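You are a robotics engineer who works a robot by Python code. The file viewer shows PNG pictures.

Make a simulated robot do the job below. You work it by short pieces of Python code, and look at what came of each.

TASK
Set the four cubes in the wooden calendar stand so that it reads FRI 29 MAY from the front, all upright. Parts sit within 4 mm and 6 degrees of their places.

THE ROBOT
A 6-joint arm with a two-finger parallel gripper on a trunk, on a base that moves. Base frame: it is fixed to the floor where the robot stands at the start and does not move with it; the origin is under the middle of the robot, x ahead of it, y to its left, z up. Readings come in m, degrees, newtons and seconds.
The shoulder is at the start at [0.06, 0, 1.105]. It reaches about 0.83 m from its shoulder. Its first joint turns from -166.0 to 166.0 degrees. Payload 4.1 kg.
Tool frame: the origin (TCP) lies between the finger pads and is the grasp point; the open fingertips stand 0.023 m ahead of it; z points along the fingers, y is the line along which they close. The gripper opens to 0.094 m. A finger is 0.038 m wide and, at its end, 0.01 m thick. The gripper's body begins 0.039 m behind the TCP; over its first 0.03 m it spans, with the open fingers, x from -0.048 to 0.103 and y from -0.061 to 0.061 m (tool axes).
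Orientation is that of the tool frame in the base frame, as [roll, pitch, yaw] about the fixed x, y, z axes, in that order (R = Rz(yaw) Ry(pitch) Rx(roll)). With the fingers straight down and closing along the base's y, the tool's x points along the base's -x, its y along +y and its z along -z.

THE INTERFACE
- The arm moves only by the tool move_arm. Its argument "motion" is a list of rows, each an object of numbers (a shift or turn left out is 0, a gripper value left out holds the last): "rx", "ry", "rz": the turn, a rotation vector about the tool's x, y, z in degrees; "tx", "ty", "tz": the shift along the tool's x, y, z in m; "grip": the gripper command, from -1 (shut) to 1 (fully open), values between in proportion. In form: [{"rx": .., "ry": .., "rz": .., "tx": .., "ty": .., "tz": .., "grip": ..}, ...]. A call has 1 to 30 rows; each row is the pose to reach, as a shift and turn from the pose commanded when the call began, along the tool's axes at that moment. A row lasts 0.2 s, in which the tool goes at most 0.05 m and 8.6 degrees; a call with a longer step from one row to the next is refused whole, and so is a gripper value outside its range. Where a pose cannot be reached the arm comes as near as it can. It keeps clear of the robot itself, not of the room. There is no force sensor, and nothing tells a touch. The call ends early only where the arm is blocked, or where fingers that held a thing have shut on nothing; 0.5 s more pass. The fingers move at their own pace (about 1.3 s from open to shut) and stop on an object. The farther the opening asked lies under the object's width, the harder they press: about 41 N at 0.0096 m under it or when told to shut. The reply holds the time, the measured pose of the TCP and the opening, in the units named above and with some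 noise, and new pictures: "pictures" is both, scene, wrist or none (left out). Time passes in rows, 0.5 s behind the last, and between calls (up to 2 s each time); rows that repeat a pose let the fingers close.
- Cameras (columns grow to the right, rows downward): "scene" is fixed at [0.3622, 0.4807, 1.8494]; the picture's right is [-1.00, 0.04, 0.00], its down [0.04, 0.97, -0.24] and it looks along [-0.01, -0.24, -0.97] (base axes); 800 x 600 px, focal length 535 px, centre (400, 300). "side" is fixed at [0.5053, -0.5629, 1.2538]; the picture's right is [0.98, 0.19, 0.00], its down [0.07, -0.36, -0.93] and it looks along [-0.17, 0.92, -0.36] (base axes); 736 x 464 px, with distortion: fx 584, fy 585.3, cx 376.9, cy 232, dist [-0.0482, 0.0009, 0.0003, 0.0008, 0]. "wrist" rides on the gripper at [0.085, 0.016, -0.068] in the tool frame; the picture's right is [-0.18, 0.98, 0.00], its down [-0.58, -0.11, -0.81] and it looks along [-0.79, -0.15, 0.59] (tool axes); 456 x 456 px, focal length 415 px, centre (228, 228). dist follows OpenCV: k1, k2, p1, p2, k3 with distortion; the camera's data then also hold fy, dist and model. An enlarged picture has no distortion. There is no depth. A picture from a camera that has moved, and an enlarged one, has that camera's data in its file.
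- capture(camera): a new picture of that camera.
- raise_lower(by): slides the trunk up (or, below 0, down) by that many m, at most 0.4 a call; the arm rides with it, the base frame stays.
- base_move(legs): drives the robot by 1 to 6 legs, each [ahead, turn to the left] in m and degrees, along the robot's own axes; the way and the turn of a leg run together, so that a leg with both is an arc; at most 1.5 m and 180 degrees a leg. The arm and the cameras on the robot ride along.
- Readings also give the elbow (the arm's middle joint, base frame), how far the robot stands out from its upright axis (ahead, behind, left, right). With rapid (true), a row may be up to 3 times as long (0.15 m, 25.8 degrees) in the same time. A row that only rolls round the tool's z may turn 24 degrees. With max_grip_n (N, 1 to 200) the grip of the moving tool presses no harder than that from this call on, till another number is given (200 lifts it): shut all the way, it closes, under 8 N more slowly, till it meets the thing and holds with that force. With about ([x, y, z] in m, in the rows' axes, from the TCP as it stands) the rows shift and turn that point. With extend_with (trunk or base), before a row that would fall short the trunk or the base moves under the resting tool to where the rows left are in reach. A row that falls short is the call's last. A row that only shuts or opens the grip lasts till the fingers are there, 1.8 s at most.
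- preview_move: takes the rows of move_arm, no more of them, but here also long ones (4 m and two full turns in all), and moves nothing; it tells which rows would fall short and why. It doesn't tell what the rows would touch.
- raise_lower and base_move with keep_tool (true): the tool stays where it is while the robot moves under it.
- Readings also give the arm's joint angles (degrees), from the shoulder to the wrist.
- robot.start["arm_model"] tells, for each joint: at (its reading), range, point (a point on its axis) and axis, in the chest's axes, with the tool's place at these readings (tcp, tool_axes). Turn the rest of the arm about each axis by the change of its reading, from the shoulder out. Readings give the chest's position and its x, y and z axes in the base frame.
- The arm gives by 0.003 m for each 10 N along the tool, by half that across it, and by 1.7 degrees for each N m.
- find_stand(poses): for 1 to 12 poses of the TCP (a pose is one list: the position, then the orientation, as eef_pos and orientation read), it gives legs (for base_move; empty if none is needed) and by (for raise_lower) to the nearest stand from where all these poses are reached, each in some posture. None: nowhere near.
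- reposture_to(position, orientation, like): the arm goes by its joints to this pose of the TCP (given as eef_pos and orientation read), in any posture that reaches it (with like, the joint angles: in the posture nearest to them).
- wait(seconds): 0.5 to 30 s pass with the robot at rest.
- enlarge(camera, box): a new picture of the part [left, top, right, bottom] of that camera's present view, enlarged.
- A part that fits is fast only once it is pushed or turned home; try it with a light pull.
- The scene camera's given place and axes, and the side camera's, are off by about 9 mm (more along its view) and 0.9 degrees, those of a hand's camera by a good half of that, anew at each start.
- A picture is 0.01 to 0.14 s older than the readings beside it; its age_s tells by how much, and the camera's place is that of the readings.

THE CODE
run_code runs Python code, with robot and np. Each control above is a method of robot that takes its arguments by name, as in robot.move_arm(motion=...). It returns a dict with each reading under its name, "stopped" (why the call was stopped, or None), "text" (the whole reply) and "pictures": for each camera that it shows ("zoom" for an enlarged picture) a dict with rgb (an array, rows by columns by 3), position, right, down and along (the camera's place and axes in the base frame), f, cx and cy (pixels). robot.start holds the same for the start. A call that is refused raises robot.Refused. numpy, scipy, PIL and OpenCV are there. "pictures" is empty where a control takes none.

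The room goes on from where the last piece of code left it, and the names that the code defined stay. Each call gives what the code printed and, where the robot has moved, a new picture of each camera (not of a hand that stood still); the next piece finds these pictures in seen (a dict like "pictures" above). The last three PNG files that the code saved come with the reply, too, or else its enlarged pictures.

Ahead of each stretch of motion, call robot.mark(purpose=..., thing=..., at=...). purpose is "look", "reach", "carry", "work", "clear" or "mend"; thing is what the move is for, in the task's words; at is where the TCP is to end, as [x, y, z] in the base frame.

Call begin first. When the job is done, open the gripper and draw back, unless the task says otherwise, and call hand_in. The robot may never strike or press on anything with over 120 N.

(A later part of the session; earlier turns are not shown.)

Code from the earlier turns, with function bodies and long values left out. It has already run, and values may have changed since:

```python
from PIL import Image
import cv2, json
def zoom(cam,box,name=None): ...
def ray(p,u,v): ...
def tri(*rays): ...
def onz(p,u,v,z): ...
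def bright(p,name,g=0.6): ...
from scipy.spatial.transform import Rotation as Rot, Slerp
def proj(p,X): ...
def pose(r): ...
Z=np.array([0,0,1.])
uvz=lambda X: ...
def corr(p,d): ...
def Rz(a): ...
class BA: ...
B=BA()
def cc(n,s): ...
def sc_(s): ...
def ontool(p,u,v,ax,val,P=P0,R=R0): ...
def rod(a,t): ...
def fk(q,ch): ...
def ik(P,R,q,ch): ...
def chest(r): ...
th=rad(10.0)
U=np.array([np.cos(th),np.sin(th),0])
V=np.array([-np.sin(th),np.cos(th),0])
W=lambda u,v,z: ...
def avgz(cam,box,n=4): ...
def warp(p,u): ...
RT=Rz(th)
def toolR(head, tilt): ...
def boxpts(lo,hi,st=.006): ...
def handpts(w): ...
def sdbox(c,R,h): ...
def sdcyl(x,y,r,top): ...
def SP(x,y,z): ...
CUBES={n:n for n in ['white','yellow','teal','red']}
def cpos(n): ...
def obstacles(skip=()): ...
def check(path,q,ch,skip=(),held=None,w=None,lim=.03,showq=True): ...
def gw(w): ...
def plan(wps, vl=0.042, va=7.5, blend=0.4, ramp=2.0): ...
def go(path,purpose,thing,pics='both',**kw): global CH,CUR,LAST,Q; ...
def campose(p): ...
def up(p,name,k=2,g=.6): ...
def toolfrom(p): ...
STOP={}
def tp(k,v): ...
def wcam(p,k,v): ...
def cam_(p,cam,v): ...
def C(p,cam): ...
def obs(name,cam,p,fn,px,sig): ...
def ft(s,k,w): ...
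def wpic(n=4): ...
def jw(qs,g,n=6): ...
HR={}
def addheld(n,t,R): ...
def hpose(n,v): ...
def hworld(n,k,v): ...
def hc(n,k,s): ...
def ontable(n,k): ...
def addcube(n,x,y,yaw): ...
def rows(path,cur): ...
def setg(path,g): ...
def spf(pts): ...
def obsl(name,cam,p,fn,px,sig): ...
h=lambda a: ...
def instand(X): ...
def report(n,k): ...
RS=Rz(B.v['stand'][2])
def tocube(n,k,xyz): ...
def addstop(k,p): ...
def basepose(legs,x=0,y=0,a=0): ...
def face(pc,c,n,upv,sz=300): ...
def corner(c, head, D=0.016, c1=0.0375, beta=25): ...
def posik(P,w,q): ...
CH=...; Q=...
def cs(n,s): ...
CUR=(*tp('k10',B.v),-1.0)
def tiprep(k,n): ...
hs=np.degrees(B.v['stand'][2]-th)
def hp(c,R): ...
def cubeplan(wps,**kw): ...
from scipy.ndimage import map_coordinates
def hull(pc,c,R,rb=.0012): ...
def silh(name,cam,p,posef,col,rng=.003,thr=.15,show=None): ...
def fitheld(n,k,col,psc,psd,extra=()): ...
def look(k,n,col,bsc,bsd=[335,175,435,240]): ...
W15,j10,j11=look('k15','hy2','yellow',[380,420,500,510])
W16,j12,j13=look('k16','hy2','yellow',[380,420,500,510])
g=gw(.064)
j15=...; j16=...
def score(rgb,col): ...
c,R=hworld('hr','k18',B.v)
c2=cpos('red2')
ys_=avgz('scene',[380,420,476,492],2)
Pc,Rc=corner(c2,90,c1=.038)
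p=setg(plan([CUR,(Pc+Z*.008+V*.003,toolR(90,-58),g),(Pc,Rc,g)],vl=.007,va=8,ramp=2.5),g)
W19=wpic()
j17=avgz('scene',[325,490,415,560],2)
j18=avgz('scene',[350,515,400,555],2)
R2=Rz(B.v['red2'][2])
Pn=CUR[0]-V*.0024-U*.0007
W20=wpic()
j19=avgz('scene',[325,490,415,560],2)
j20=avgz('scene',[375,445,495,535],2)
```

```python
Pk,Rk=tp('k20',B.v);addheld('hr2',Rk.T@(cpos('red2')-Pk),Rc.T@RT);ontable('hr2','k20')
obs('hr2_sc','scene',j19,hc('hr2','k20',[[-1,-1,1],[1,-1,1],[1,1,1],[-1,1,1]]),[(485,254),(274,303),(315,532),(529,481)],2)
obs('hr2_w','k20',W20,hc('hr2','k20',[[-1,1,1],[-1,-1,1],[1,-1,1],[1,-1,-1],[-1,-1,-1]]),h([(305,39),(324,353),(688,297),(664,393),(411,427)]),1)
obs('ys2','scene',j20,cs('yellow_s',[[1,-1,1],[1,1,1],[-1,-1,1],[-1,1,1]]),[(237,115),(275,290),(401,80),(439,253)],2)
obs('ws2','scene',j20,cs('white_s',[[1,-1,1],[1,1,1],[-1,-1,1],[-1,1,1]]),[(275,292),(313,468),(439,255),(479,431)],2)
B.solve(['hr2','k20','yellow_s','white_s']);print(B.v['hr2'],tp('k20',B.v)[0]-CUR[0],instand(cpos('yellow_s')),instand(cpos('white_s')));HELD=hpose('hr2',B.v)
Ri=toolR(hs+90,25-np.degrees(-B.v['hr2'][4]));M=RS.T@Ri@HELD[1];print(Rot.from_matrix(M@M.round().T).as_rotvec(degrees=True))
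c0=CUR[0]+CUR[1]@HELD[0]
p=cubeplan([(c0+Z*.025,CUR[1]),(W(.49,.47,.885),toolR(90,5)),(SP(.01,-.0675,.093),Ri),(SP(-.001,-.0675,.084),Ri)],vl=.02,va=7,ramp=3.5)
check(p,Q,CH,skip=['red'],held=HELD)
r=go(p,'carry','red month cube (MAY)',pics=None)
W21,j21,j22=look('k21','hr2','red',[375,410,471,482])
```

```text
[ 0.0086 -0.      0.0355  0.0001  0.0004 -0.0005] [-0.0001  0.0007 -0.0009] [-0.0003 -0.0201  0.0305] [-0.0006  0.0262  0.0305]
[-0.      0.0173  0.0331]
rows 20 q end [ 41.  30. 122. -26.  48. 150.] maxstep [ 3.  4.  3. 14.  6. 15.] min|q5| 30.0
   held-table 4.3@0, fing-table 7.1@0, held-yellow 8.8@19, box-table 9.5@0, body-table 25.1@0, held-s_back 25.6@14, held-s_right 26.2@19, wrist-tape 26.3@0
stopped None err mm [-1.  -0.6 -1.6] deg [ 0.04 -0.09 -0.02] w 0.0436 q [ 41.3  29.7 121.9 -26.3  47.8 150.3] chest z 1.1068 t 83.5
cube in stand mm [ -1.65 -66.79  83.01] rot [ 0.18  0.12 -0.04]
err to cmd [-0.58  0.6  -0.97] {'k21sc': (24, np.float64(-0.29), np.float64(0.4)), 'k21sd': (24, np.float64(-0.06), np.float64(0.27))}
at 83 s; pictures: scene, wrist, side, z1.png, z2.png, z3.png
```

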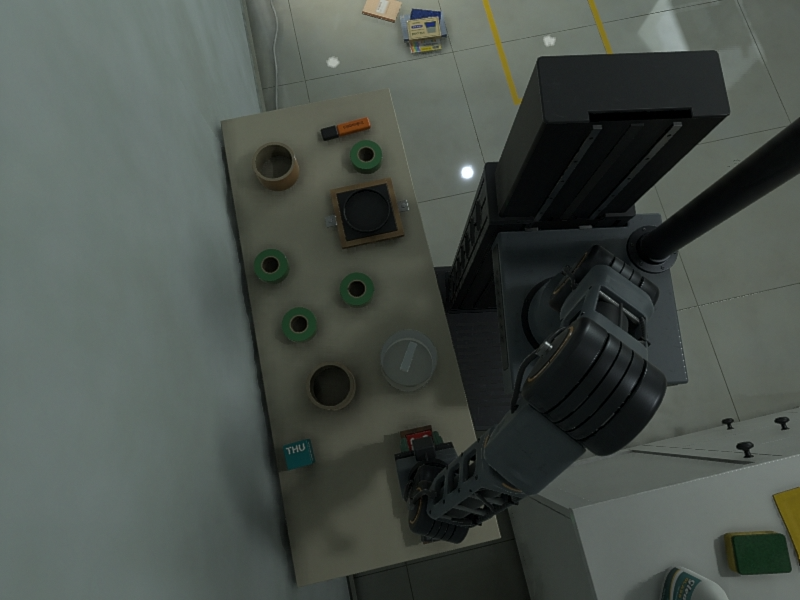

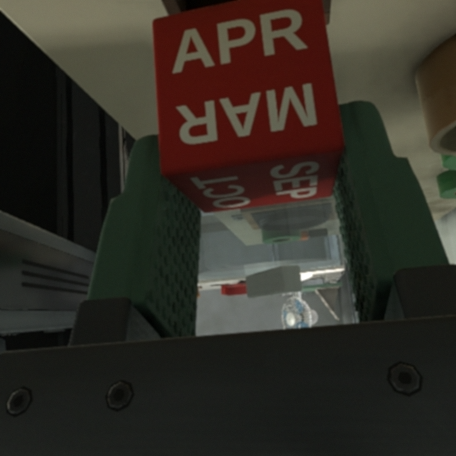

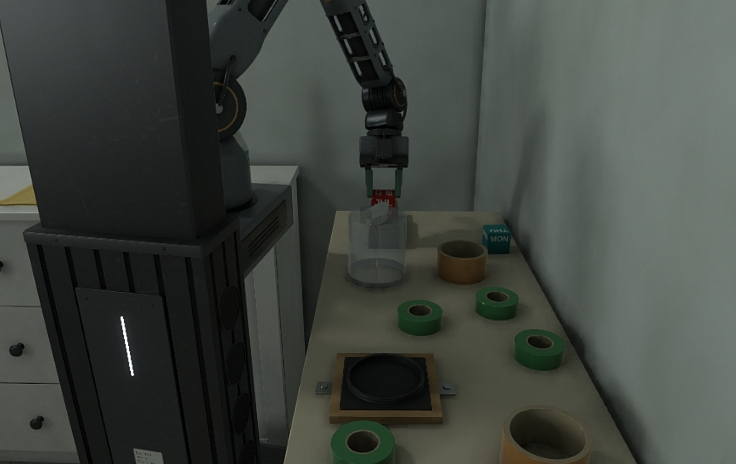

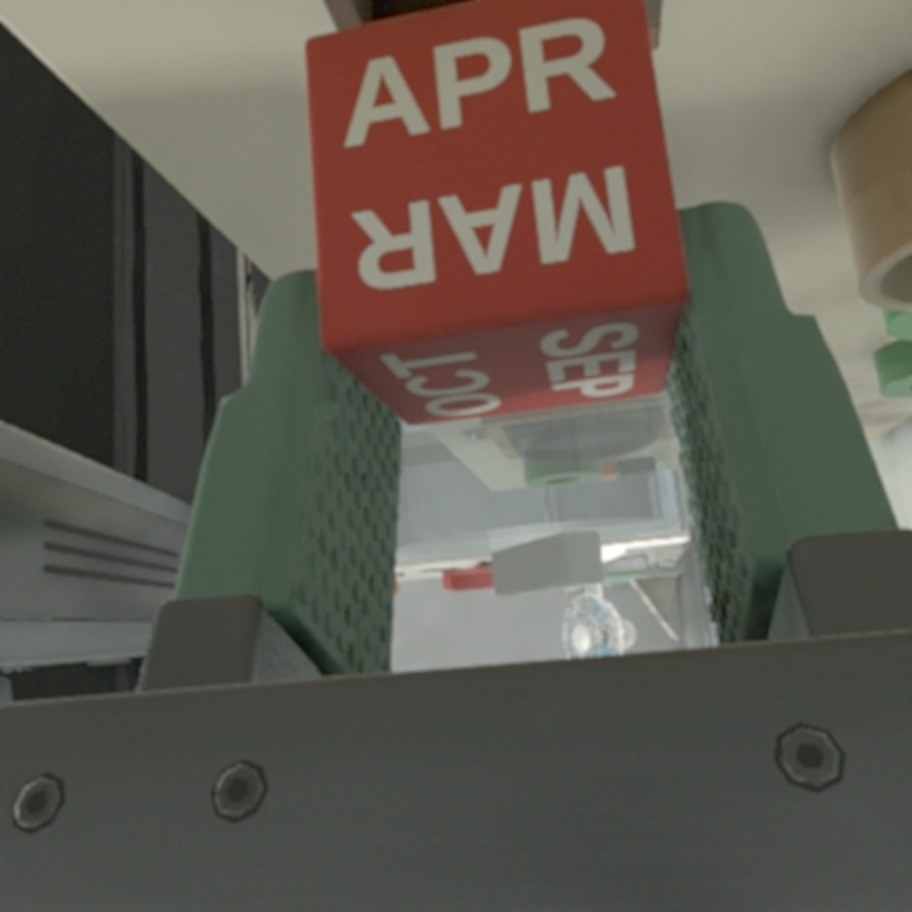

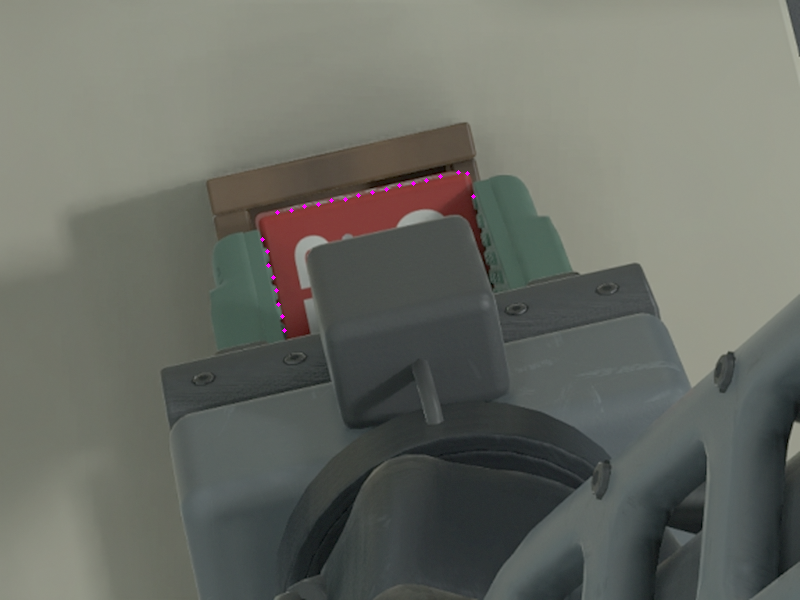

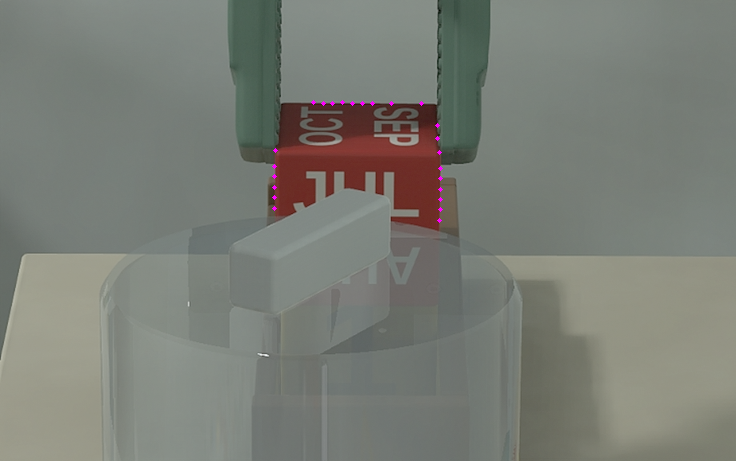

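```python
p=plan([CUR,(tocube('hr2','k21',[-.0016,-.0670,.0545]),CUR[1],-1)],vl=.008)
r=go(p,'carry','red month cube (MAY)',pics=None)
W22,j23,j24=look('k22','hr2','red',[375,410,471,482])
```

```text
stopped None err mm [ 1.6 -0.6 -0.7] deg [ 0.14 -0.07 -0.22] w 0.0436 q [ 41.3  34.4 121.2 -27.9  44.3 152.8] chest z 1.1068 t 85.1
cube in stand mm [ -2.23 -66.48  54.57] rot [ 0.2  -0.04 -0.21]
err to cmd [-1.29  1.1  -0.9 ] {'k22sc': (23, np.float64(-0.04), np.float64(0.17)), 'k22sd': (2, np.float64(0.23), np.float64(0.31))}
at 85 s; pictures: scene, wrist, side, z1.png, z2.png, z3.png
```

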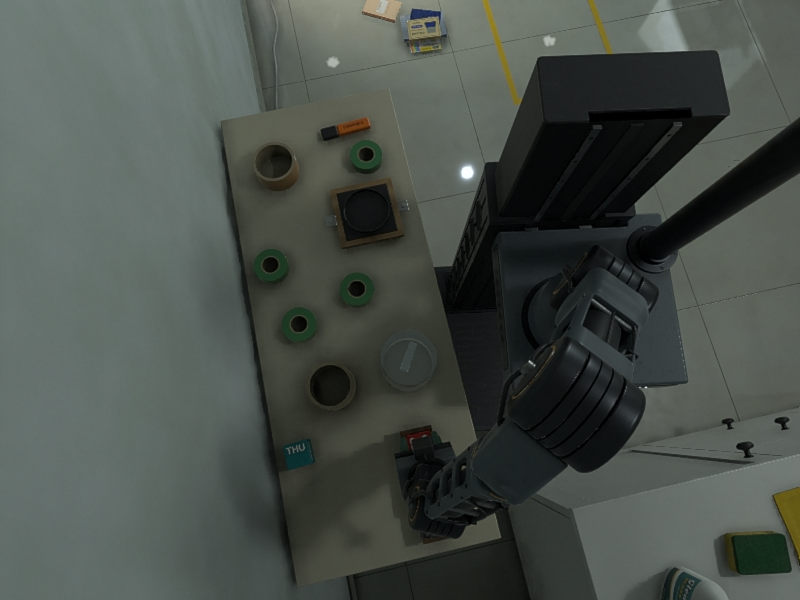

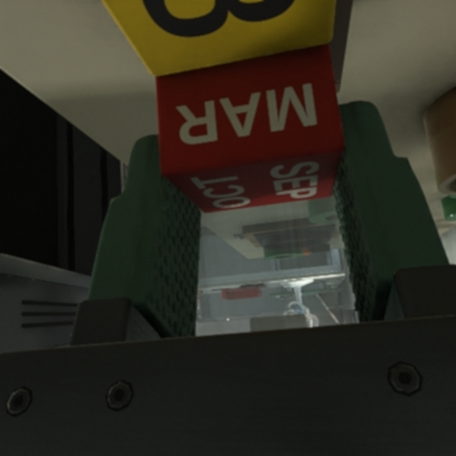

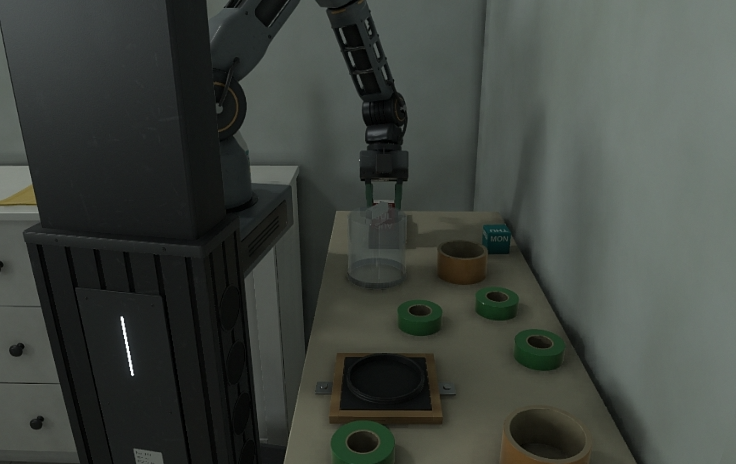

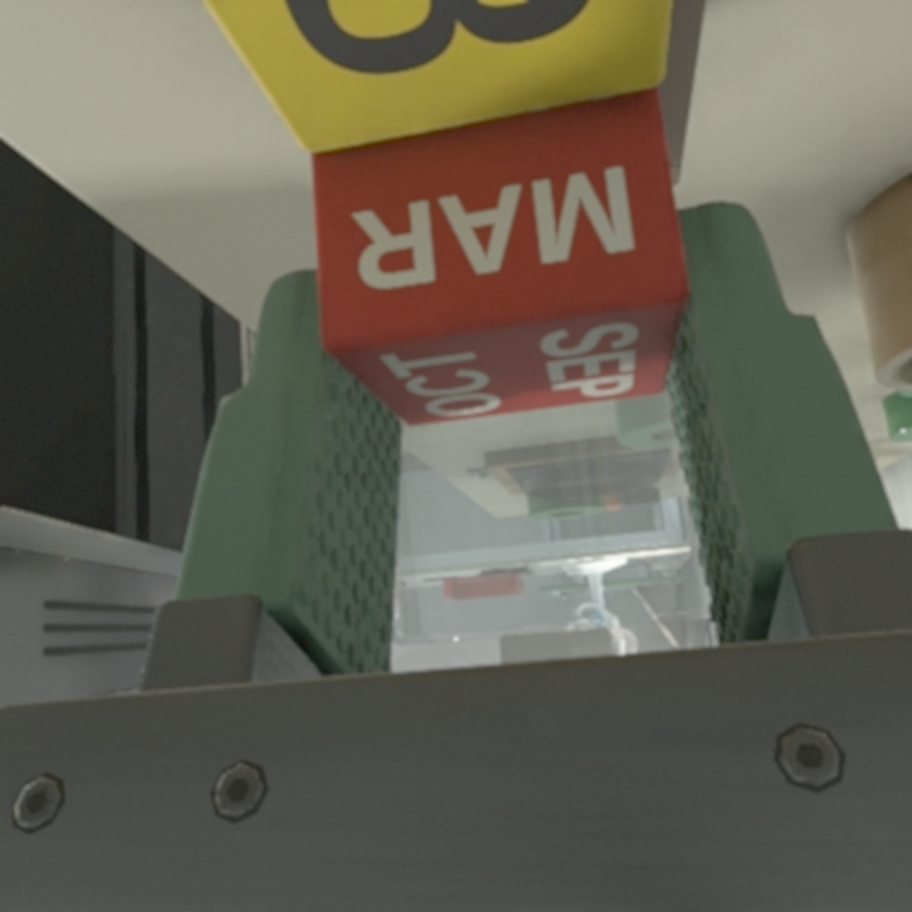

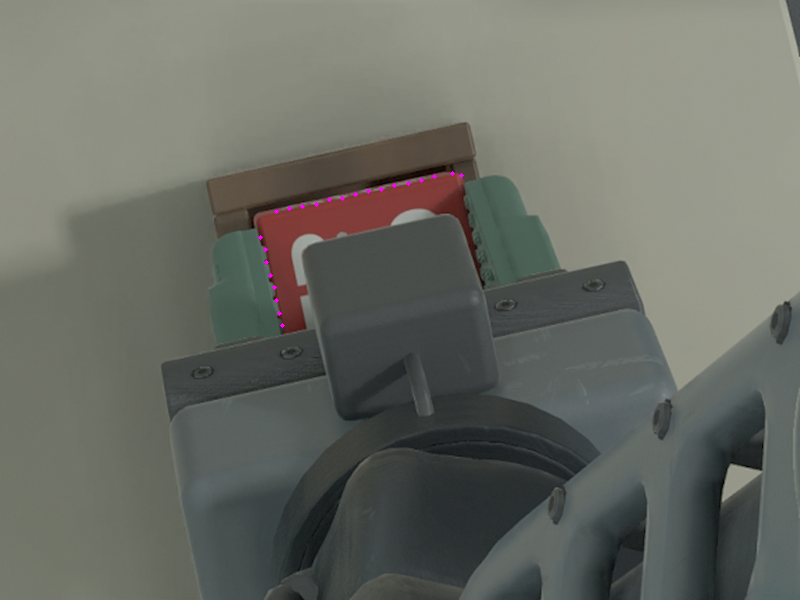

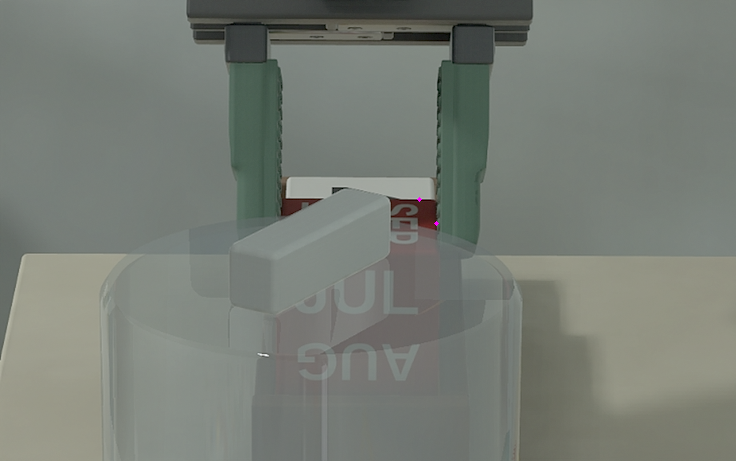

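```python
def tpt(k,X):
    def f(v):
        P,R=tp(k,v);return np.array(X)@R.T+P
    return f
obs('w22y','k22',W22,cs('yellow_s',[[-1,-1,1],[1,-1,1]]),h([(309,154),(666,86)]),1)
obs('r22c','scene',j23,hc('hr2','k22',[[1,-1,-1],[-1,-1,-1]]),[(252,215),(463,171)],1.5)
obs('r22s','side',j24,hc('hr2','k22',[[-1,1,-1],[1,1,-1]]),[(276,394),(440,394)],np.array([1.5,30]))
del B.f['k22sc']
B.solve(['k22']);report('hr2','k22');print({k:B.f[k](B.v).round(1).ravel() for k in list(B.f)[-3:]})
for k,p,m in[('k15',j11,360.5),('k16',j13,361.5),('k22',j24,358.5)]:
    print(k,proj(C(p,'side'),tpt(k,[[-.0,0,-.02]])(B.v)),m)
```

```text
cube in stand mm [ -1.11 -68.02  56.18] rot [ 0.19 -0.06 -0.2 ]
{'w22y': array([-0.4,  0.6,  0. ,  0.5]), 'r22c': array([ 3.2, -0.2, -1.7, -0.7]), 'r22s': array([ 0.3,  0.1, -2.6,  0.2])}
k15 [[360.3716  98.4761]] 360.5
k16 [[360.376  124.6002]] 361.5
k22 [[359.1153  95.9927]] 358.5
at 85 s; pictures: none, as the robot has not moved
```

```python
p=plan([CUR,(CUR[0]+RS@[.0003,0,-.004],CUR[1],-1),(CUR[0]+RS@[.0002,-.0006,-.024],CUR[1],-1)],vl=.006)
r=go(p,'carry','red month cube (MAY)',pics=None)
W23,j25,j26=look('k23','hr2','red',[375,410,471,482])
```

```text
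stopped None err mm [-1.  -0.9 -1.4] deg [ 0.14 -0.07 -0.22] w 0.0436 q [ 41.3  38.4 120.3 -29.6  41.5 155. ] chest z 1.1068 t 86.7
cube in stand mm [ -2.09 -66.63  31.5 ] rot [ 0.22 -0.1  -0.15]
err to cmd [-1.4   1.54  0.03] {'k23sc': (23, np.float64(-0.01), np.float64(0.18))}
at 87 s; pictures: scene, wrist, side, z1.png, z2.png, z3.png
```

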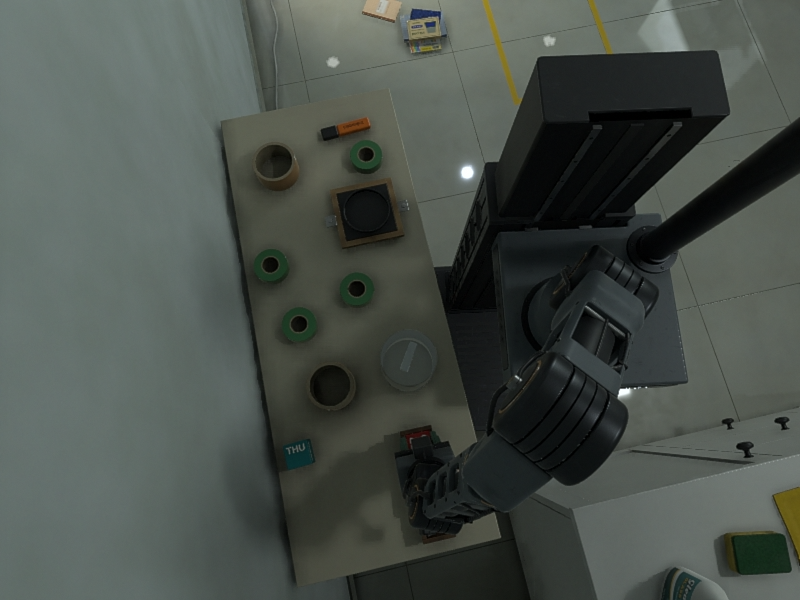

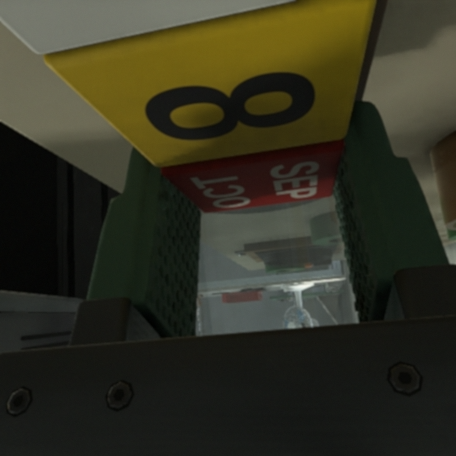

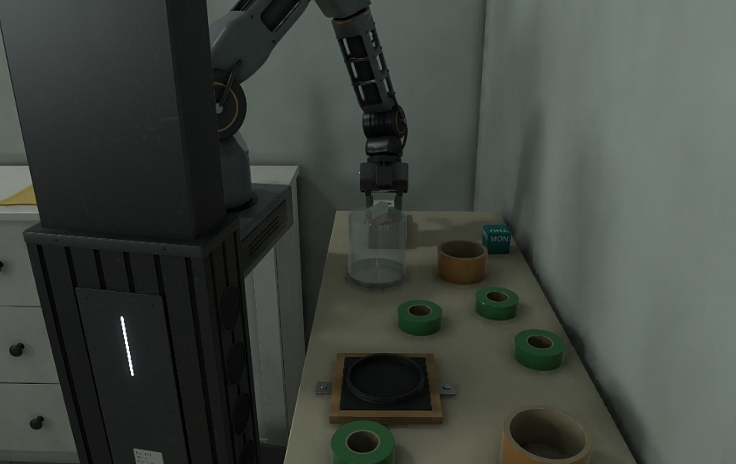

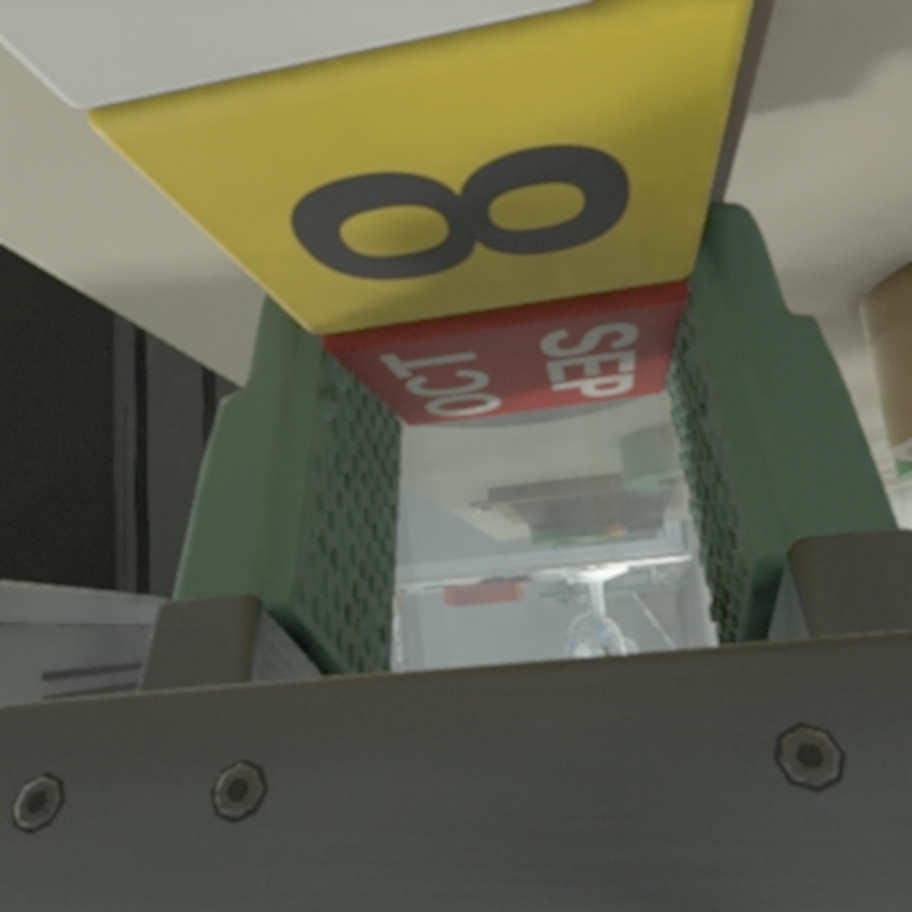

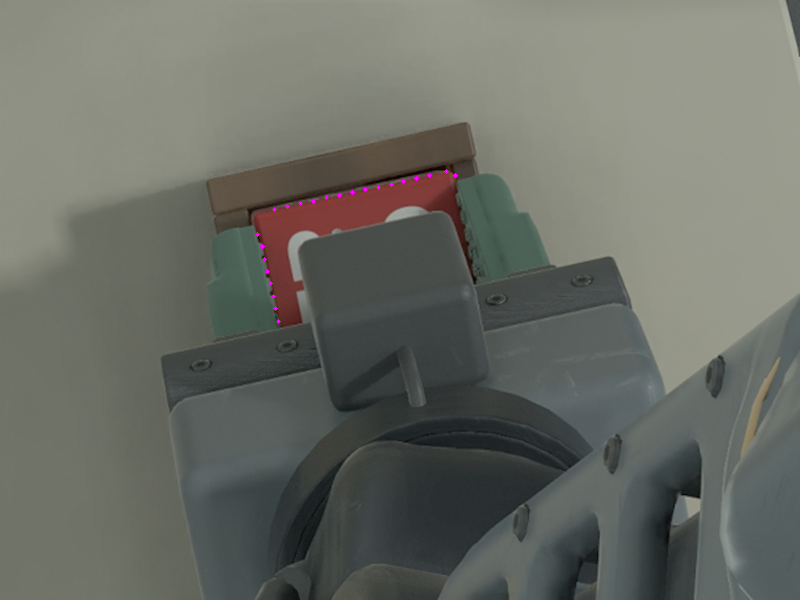

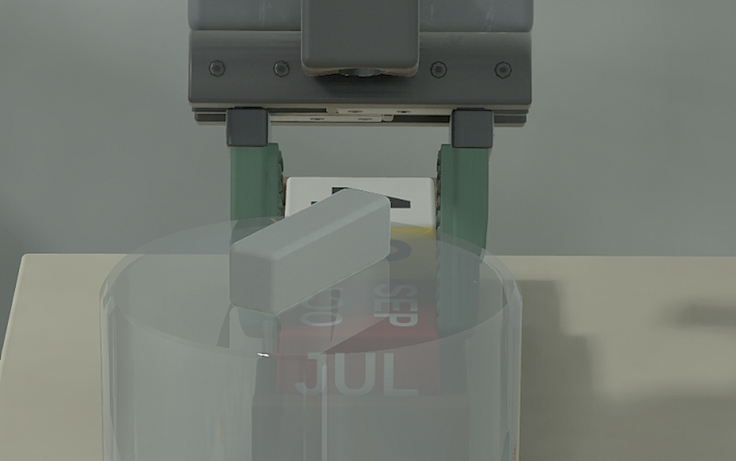

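```python
c=SP(-.0012,-.0675,0);addcube('red_s',c[0],c[1],np.degrees(B.v['stand'][2]));CUBES['red']='red_s'
ct=cpos('teal');Rt=Rz(B.v['teal'][2]);ht=np.degrees(B.v['teal'][2]-th)+180
Rg=toolR(ht,4);Pg=ct+Rt@[-.0195,0,.0225-.0153]-Rg@[.019,0,.023]-np.array([.0008,-.0003,-.0013])
p=setg(plan([CUR,(CUR[0]+Z*.035,CUR[1],g),(Pg+Z*.05-U*.008,Rg,g),(Pg,Rg,g)],vl=.025,va=7.8,ramp=2.5),g)
q=check(p,Q,CH)
r=go([(CUR[0],CUR[1],g)],'clear','red month cube (MAY)',pics=None)
r=go(p,'reach','teal weekday cube (FRI)',pics=None)
W24=wpic(2);addstop('k24',W24);up(W24,'z1.png');print(STOP['k24'][0]-CUR[0])
j27=avgz('scene',[345,415,525,550],2);bright(j27,'z2.png')
j28=avgz('side',[455,195,545,260],2);bright(j28,'z3.png')
```

```text
rows 19 q end [66. 53. 87. -1. 36. 12.] maxstep [ 2.  3.  4.  5.  2. 13.] min|q5| 33.0
   fing-s_back 8.0@0, fing-teal 9.0@17, fing-red 9.0@0, fing-yellow 10.8@0, fing-s_pr 14.4@0, box-wall 15.3@18, fing-s_right 23.0@0, flange-wall 23.7@18, wrist-wall 25.6@18, fing-s_lip 28.3@0
stopped None err mm [-1.6  0.3 -0.5] deg [-0.37 -0.06 -0.26] w 0.0634 q [ 41.   38.6 120.2 -29.7  42.  155.2] chest z 1.1068 t 87.5
stopped None err mm [ 0.9 -0.6 -2.7] deg [-0.35 -0.28 -0.18] w 0.0634 q [66.1 53.  86.8 -2.  36.2 12.8] chest z 1.1068 t 91.8
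[ 0.0003  0.0006 -0.0001]
at 92 s; pictures: scene, wrist, side, z1.png, z2.png, z3.png
```

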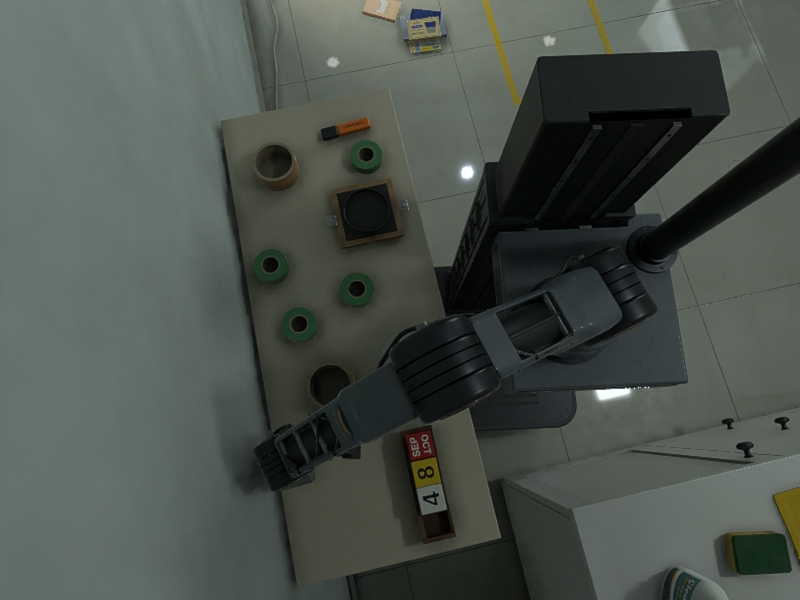

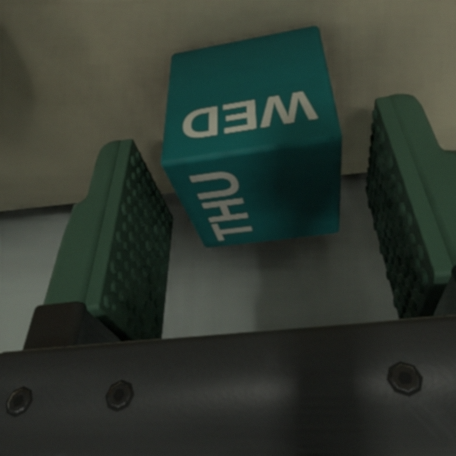

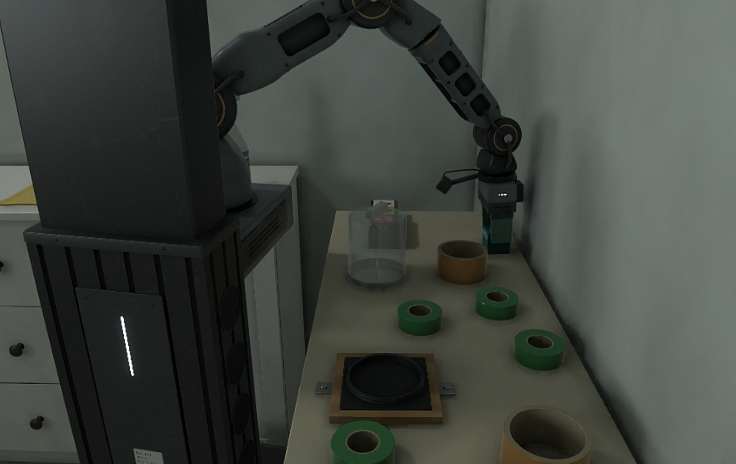

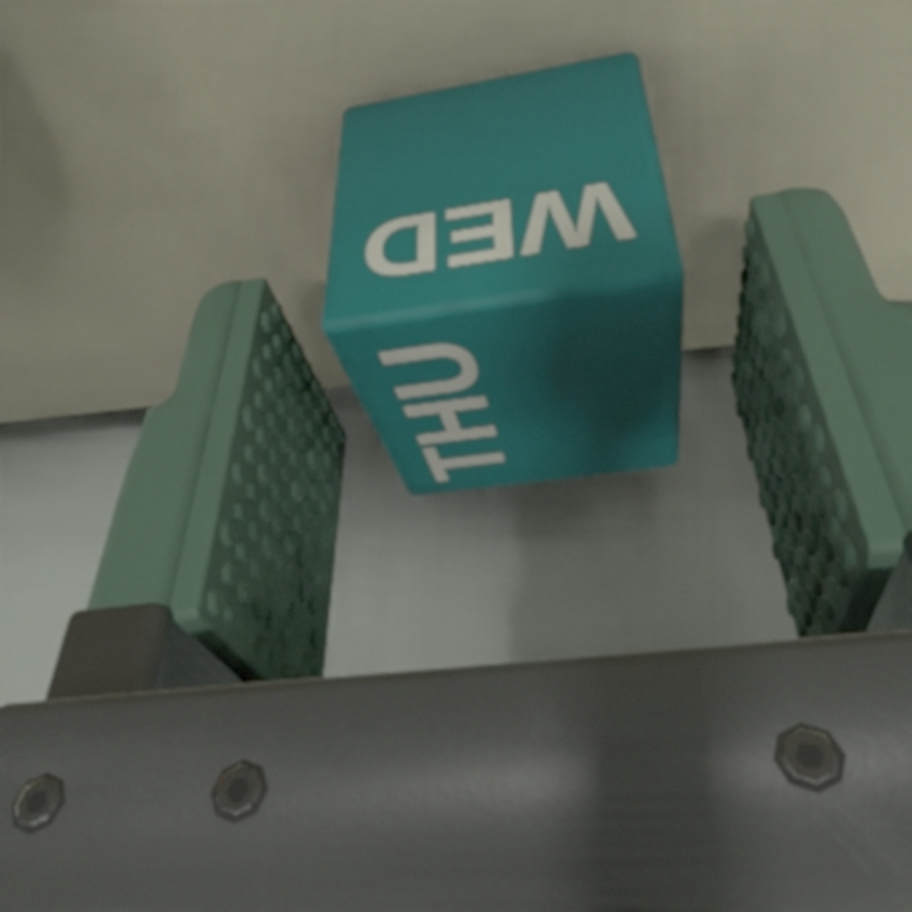

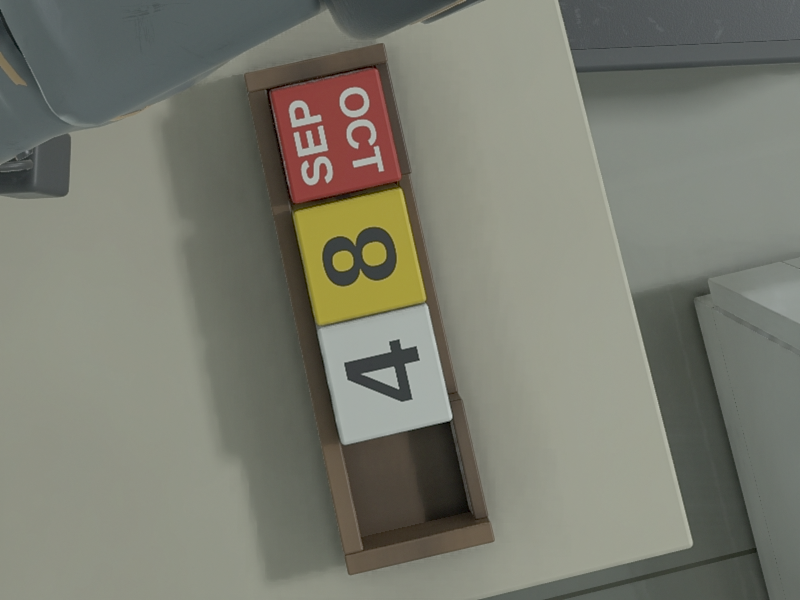

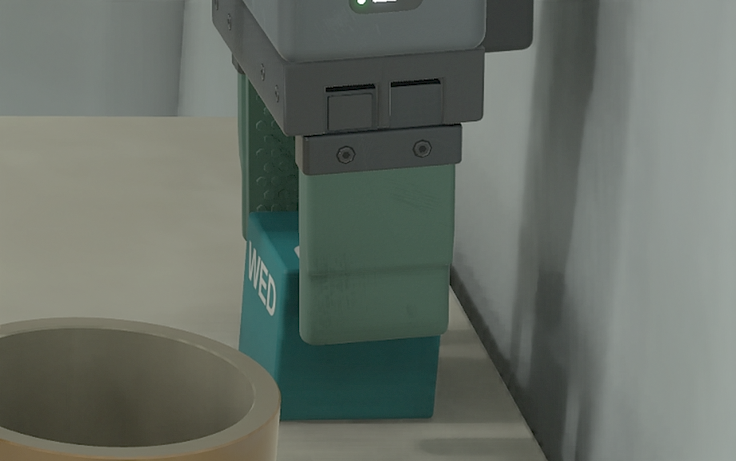

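```python
obs('t_w2','k24',W24,cc('teal',[[-1,-1,-1],[-1,1,-1],[-1,1,1],[-1,-1,1],[1,-1,1],[1,1,1]]),h([(343,108),(637,51),(685,277),(321,328),(410,495),(679,465)]),1)
B.solve(['k24','teal']);print(B.v['teal'],B.f['t_w2'](B.v).round(1).ravel(),tp('k24',B.v)[0]-CUR[0])
P,R=tp('k24',B.v);print('tips',1000*(np.array([[.019,0,.023],[-.019,0,.023]])@R.T+P-cpos('teal'))@Rz(B.v['teal'][2]))
m1=avgz('scene',[380,415,460,475],3);bright(m1,'z1.png')
m2=avgz('scene',[392,480,480,546],3);bright(m2,'z2.png')
def profile(p,x,z,y0,y1):
    ys=np.arange(y0,y1,.0002);px=proj(C(p,'scene'),np.array([SP(x+dx,y,z) for y in ys for dx in(-.001,0,.001)]))
    return ys,np.stack([map_coordinates(p['rgb'][...,c],[px[:,1]-.5,px[:,0]-.5],order=1) for c in range(3)],1).reshape(-1,3,3).mean(1)
for p_,y0,y1 in[(m1,-.094,-.086),(m1,-.048,-.039),(m2,0,.007),(m2,.045,.052)]:
    ys,v=profile(p_,.017,.0535,y0,y1);print(' '.join(f'{1000*y:.1f}:{a[0]:.0f}/{a[1]:.0f}' for y,a in zip(ys[::2],v[::2])))
ys,v=profile(m2,0,.0353,.088,.102);print(' '.join(f'{1000*y:.1f}:{a[0]:.0f}' for y,a in zip(ys[::2],v[::2])))
ys,v=profile(m1,0,.0353,-.102,-.088);print(' '.join(f'{1000*y:.1f}:{a[0]:.0f}' for y,a in zip(ys[::2],v[::2])))
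```

```text
[0.5439 0.5259 0.2244] [ 0.4 -0.3 -0.3 -0.2 -0.2 -1.2  0.8  0.2 -0.   0.8 -1.   1. ] [ 0.0006 -0.0002 -0.0003]
tips [[-19.6455   0.0146   8.1524]
 [ 18.2547  -0.0102  10.9045]]
-94.0:47/38 -93.6:46/38 -93.2:47/38 -92.8:45/37 -92.4:41/32 -92.0:29/21 -91.6:21/13 -91.2:12/6 -90.8:26/17 -90.4:42/25 -90.0:63/21 -89.6:86/22 -89.2:91/24 -88.8:91/25 -88.4:90/25 -88.0:91/26 -87.6:92/26 -87.2:92/25 -86.8:92/26 -86.4:93/26 -86.0:92/26
-48.0:94/26 -47.6:95/26 -47.2:95/26 -46.8:95/27 -46.4:95/26 -46.0:90/22 -45.6:83/21 -45.2:60/23 -44.8:15/5 -44.4:14/8 -44.0:16/10 -43.6:17/12 -43.2:21/15 -42.8:27/21 -42.4:37/31 -42.0:86/76 -41.6:103/91 -41.2:113/101 -40.8:119/106 -40.4:120/107 -40.0:122/109 -39.6:122/110 -39.2:122/110
0.0:122/109 0.4:123/110 0.8:123/111 1.2:125/112 1.6:121/109 2.0:113/101 2.4:103/93 2.8:49/46 3.2:37/38 3.6:70/73 4.0:98/104 4.4:111/118 4.8:119/128 5.2:120/129 5.6:122/131 6.0:123/132 6.4:123/133 6.8:123/132
45.0:123/133 45.4:123/133 45.8:124/133 46.2:123/133 46.6:124/134 47.0:125/135 47.4:121/130 47.8:117/126 48.2:100/106 48.6:35/33 49.0:33/28 49.4:33/28 49.8:33/28 50.2:33/28 50.6:33/28 51.0:33/28 51.4:33/28 51.8:33/29
88.0:25 88.4:24 88.8:24 89.2:24 89.6:24 90.0:24 90.4:23 90.8:24 91.2:23 91.6:30 92.0:42 92.4:48 92.8:45 93.2:46 93.6:46 94.0:46 94.4:45 94.8:45 95.2:45 95.6:45 96.0:45 96.4:45 96.8:45 97.2:45 97.6:46 98.0:46 98.4:46 98.8:41 99.2:49 99.6:87 100.0:84 100.4:84 100.8:84 101.2:85 101.6:85
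-102.0:72 -101.6:70 -101.2:68 -100.8:66 -100.4:63 -100.0:59 -99.6:65 -99.2:56 -98.8:42 -98.4:45 -98.0:39 -97.6:38 -97.2:38 -96.8:39 -96.4:38 -96.0:38 -95.6:38 -95.2:38 -94.8:38 -94.4:37 -94.0:37 -93.6:37 -93.2:37 -92.8:37 -92.4:37 -92.0:31 -91.6:23 -91.2:19 -90.8:15 -90.4:30 -90.0:49 -89.6:62 -89.2:84 -88.8:88 -88.4:90
at 92 s; pictures: z1.png, z2.png
```

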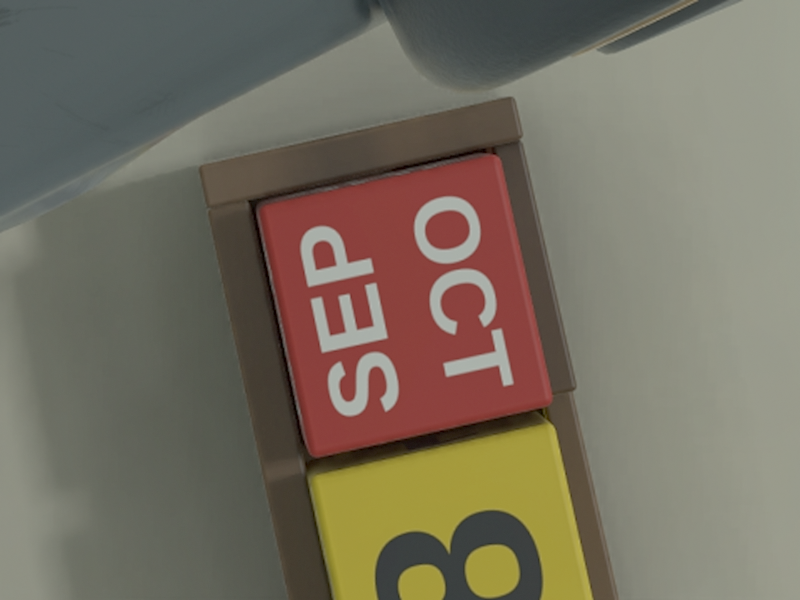

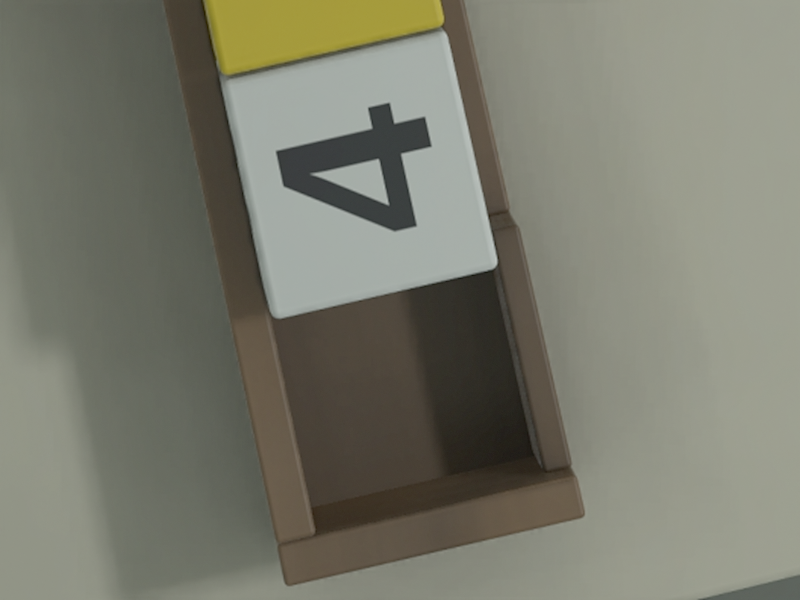

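```python
Pk,Rk=tp('k24',B.v);addheld('ht',Rk.T@(cpos('teal')-Pk),Rg.T@Rt);M=Rk.T@Rz(B.v['teal'][2])@HR['ht'].T;B.v['ht'][4]=Rot.from_matrix(M).as_rotvec()[1];HELD=hpose('ht',B.v);print(B.v['ht'])
r=go([(CUR[0],CUR[1],-1)],'reach','teal weekday cube (FRI)',pics=None)
Ri=toolR(hs+270,4-np.degrees(-B.v['ht'][4]));M=RS.T@Ri@HELD[1];print(Rot.from_matrix(M@M.round().T).as_rotvec(degrees=True),'FRI normal in stand',M[:,1].round(2))
c0=CUR[0]+CUR[1]@HELD[0]
p=cubeplan([(c0+Z*.035-U*.003,CUR[1]),(W(.50,.56,.888),toolR(hs+255,4)),(SP(.008,.074,.094),Ri),(SP(-.0008,.074,.084),Ri)],vl=.025,va=7.5,ramp=3.5)
check(p,Q,CH,skip=['teal'],held=HELD)
if .042<r['width']<.046:
    r=go(p,'carry','teal weekday cube (FRI)',pics=None)
    W25,j29,j30=look('k25','ht','teal',[385,480,505,570],[335,160,435,225])
```

```text
[-0.      0.      0.0326  0.      0.0027  0.    ]
stopped None err mm [ 0.9 -0.5 -2.7] deg [-0.39 -0.09  0.02] w 0.0439 q [66.1 53.1 86.5 -1.8 36.6 12.6] chest z 1.1068 t 93.1
[ 0.     -0.      0.0081] FRI normal in stand [-1. -0. -0.]
rows 19 q end [ 36.  31. 115.   6.  31. -51.] maxstep [3. 2. 3. 1. 1. 6.] min|q5| 31.0
   held-table 4.6@0, held-white 8.9@18, box-wall 15.6@0, flange-wall 24.0@0, wrist-wall 25.9@0, held-s_left 26.2@18, held-s_back 26.2@18
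stopped None err mm [-0.7 -0.9 -2.1] deg [-0.27  0.06 -0.06] w 0.0439 q [ 36.3  31.2 115.5   5.5  30.7 -50.5] chest z 1.1068 t 97.2
cube in stand mm [-1.87 72.9  83.85] rot [-0.37  0.03 -0.16]
err to cmd [-1.06 -0.89 -0.14] {'k25sc': (6, np.float64(-0.01), np.float64(0.14)), 'k25sd': (55, np.float64(-0.15), np.float64(0.11))}
at 97 s; pictures: scene, wrist, side, z1.png, z2.png, z3.png
```

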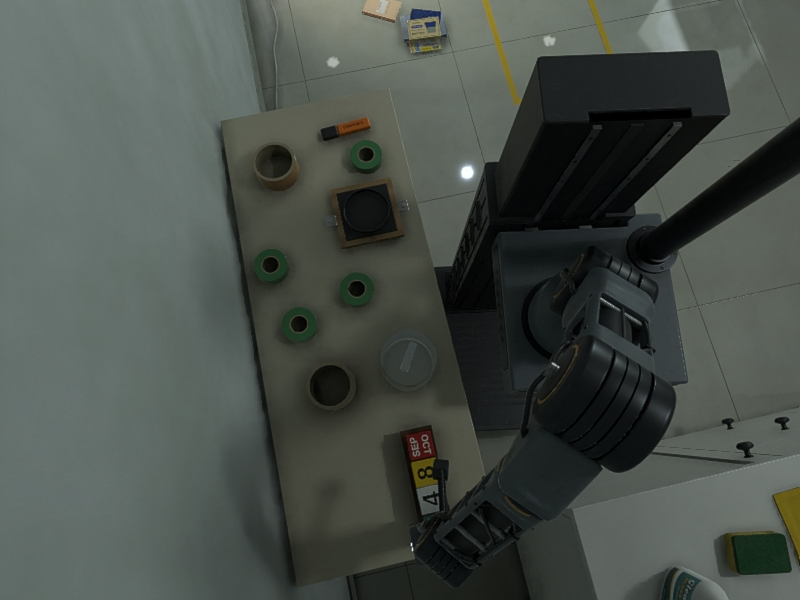

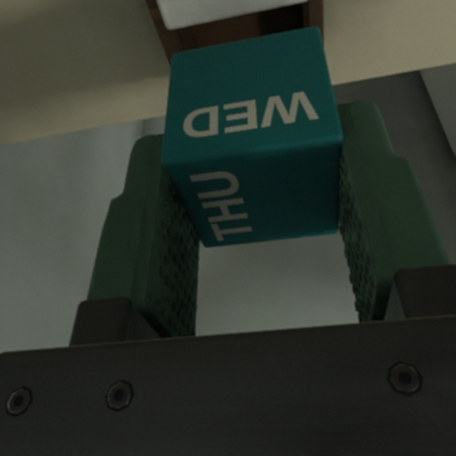

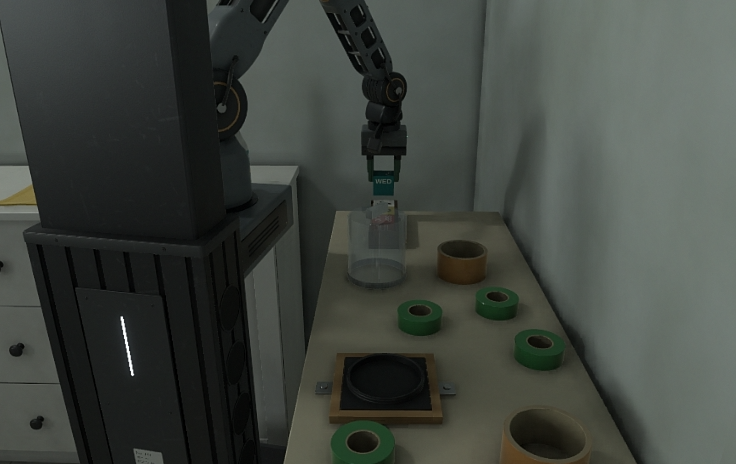

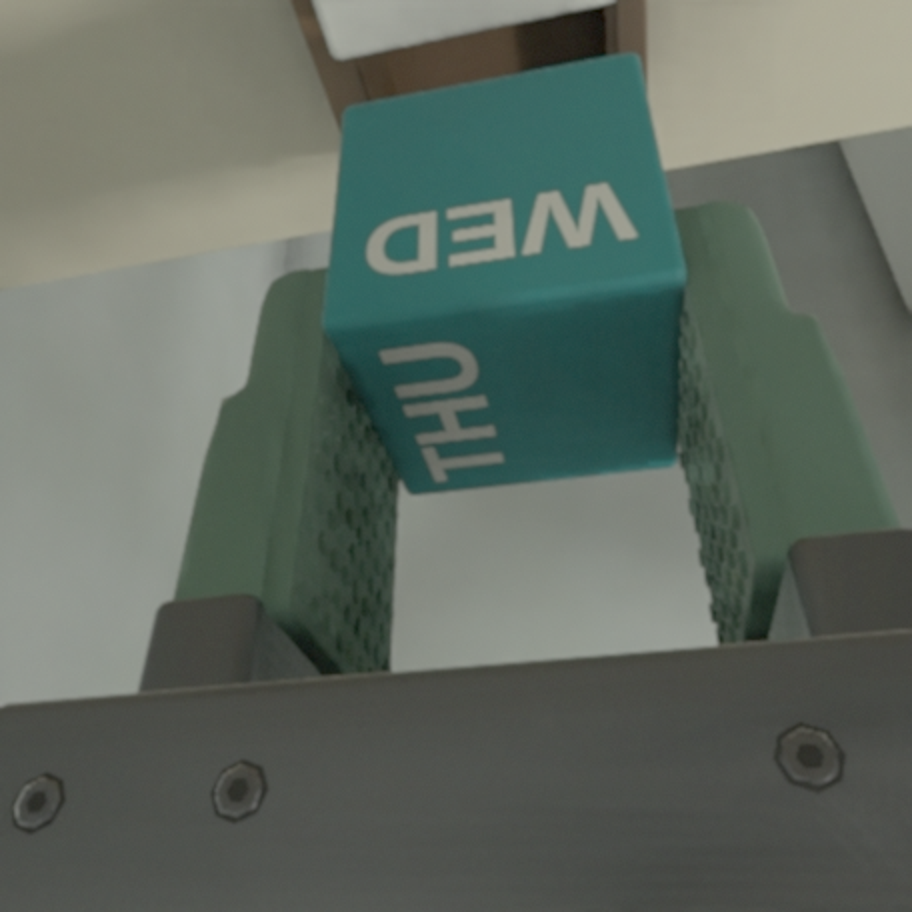

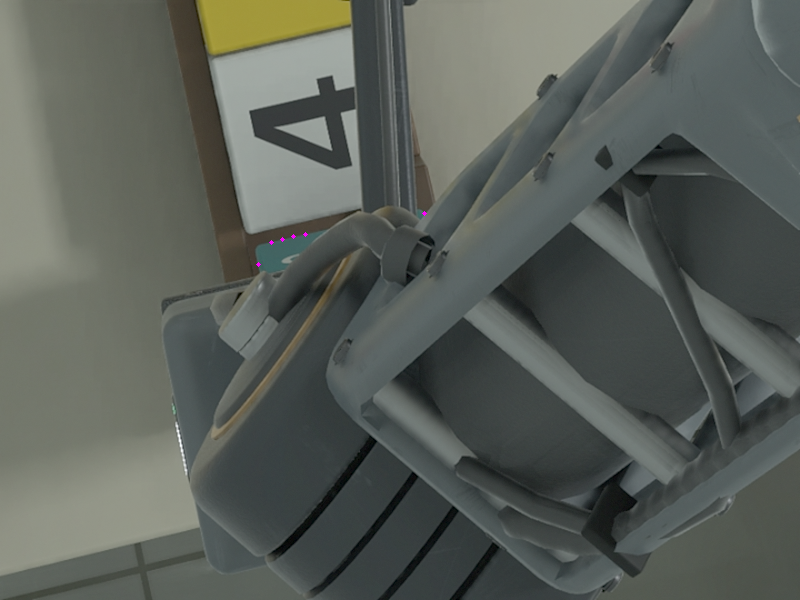

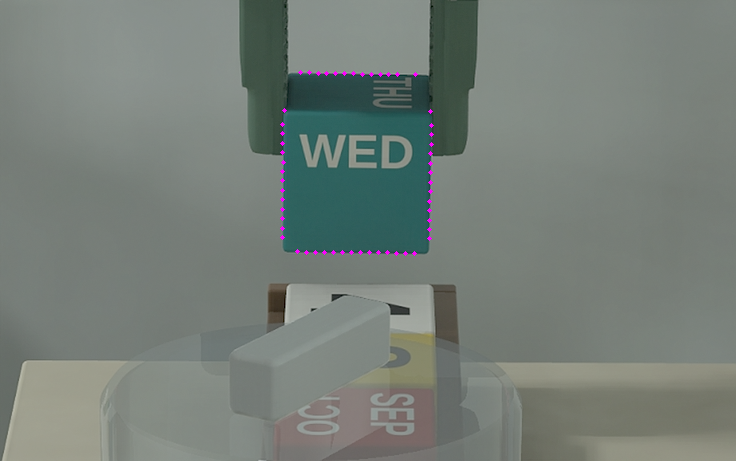

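```python
T=lambda x,y,z,k='k25':(tocube('ht',k,np.array([x,y,z])/1000),CUR[1],-1)
p=[T(-1.7,73.3,82),T(-1.5,73.8,77.5),T(-1.4,73.8,72),T(-1.4,73.2,66.5),T(-1.4,72,63),T(-1.4,70.4,61.7),T(-1.4,68.9,61.5),T(-1.4,68,61.5),T(-1.4,67.7,61.5)]
r=go(p,'carry','teal weekday cube (FRI)',pics=None)
W26,j31,j32=look('k26','ht','teal',[365,420,525,540],[335,160,435,225])
```

```text
stopped None err mm [ 0.2  0.7 -3. ] deg [-0.28  0.15 -0.05] w 0.0439 q [ 36.8  34.4 115.6   6.2  27.5 -51.8] chest z 1.1068 t 99.2
cube in stand mm [-0.48 67.92 60.8 ] rot [-0.29  0.11 -0.13]
err to cmd [-0.1  -0.71 -0.84] {'k26sd': (33, np.float64(-0.09), np.float64(0.16))}
at 99 s; pictures: scene, wrist, side, z1.png, z2.png, z3.png
```

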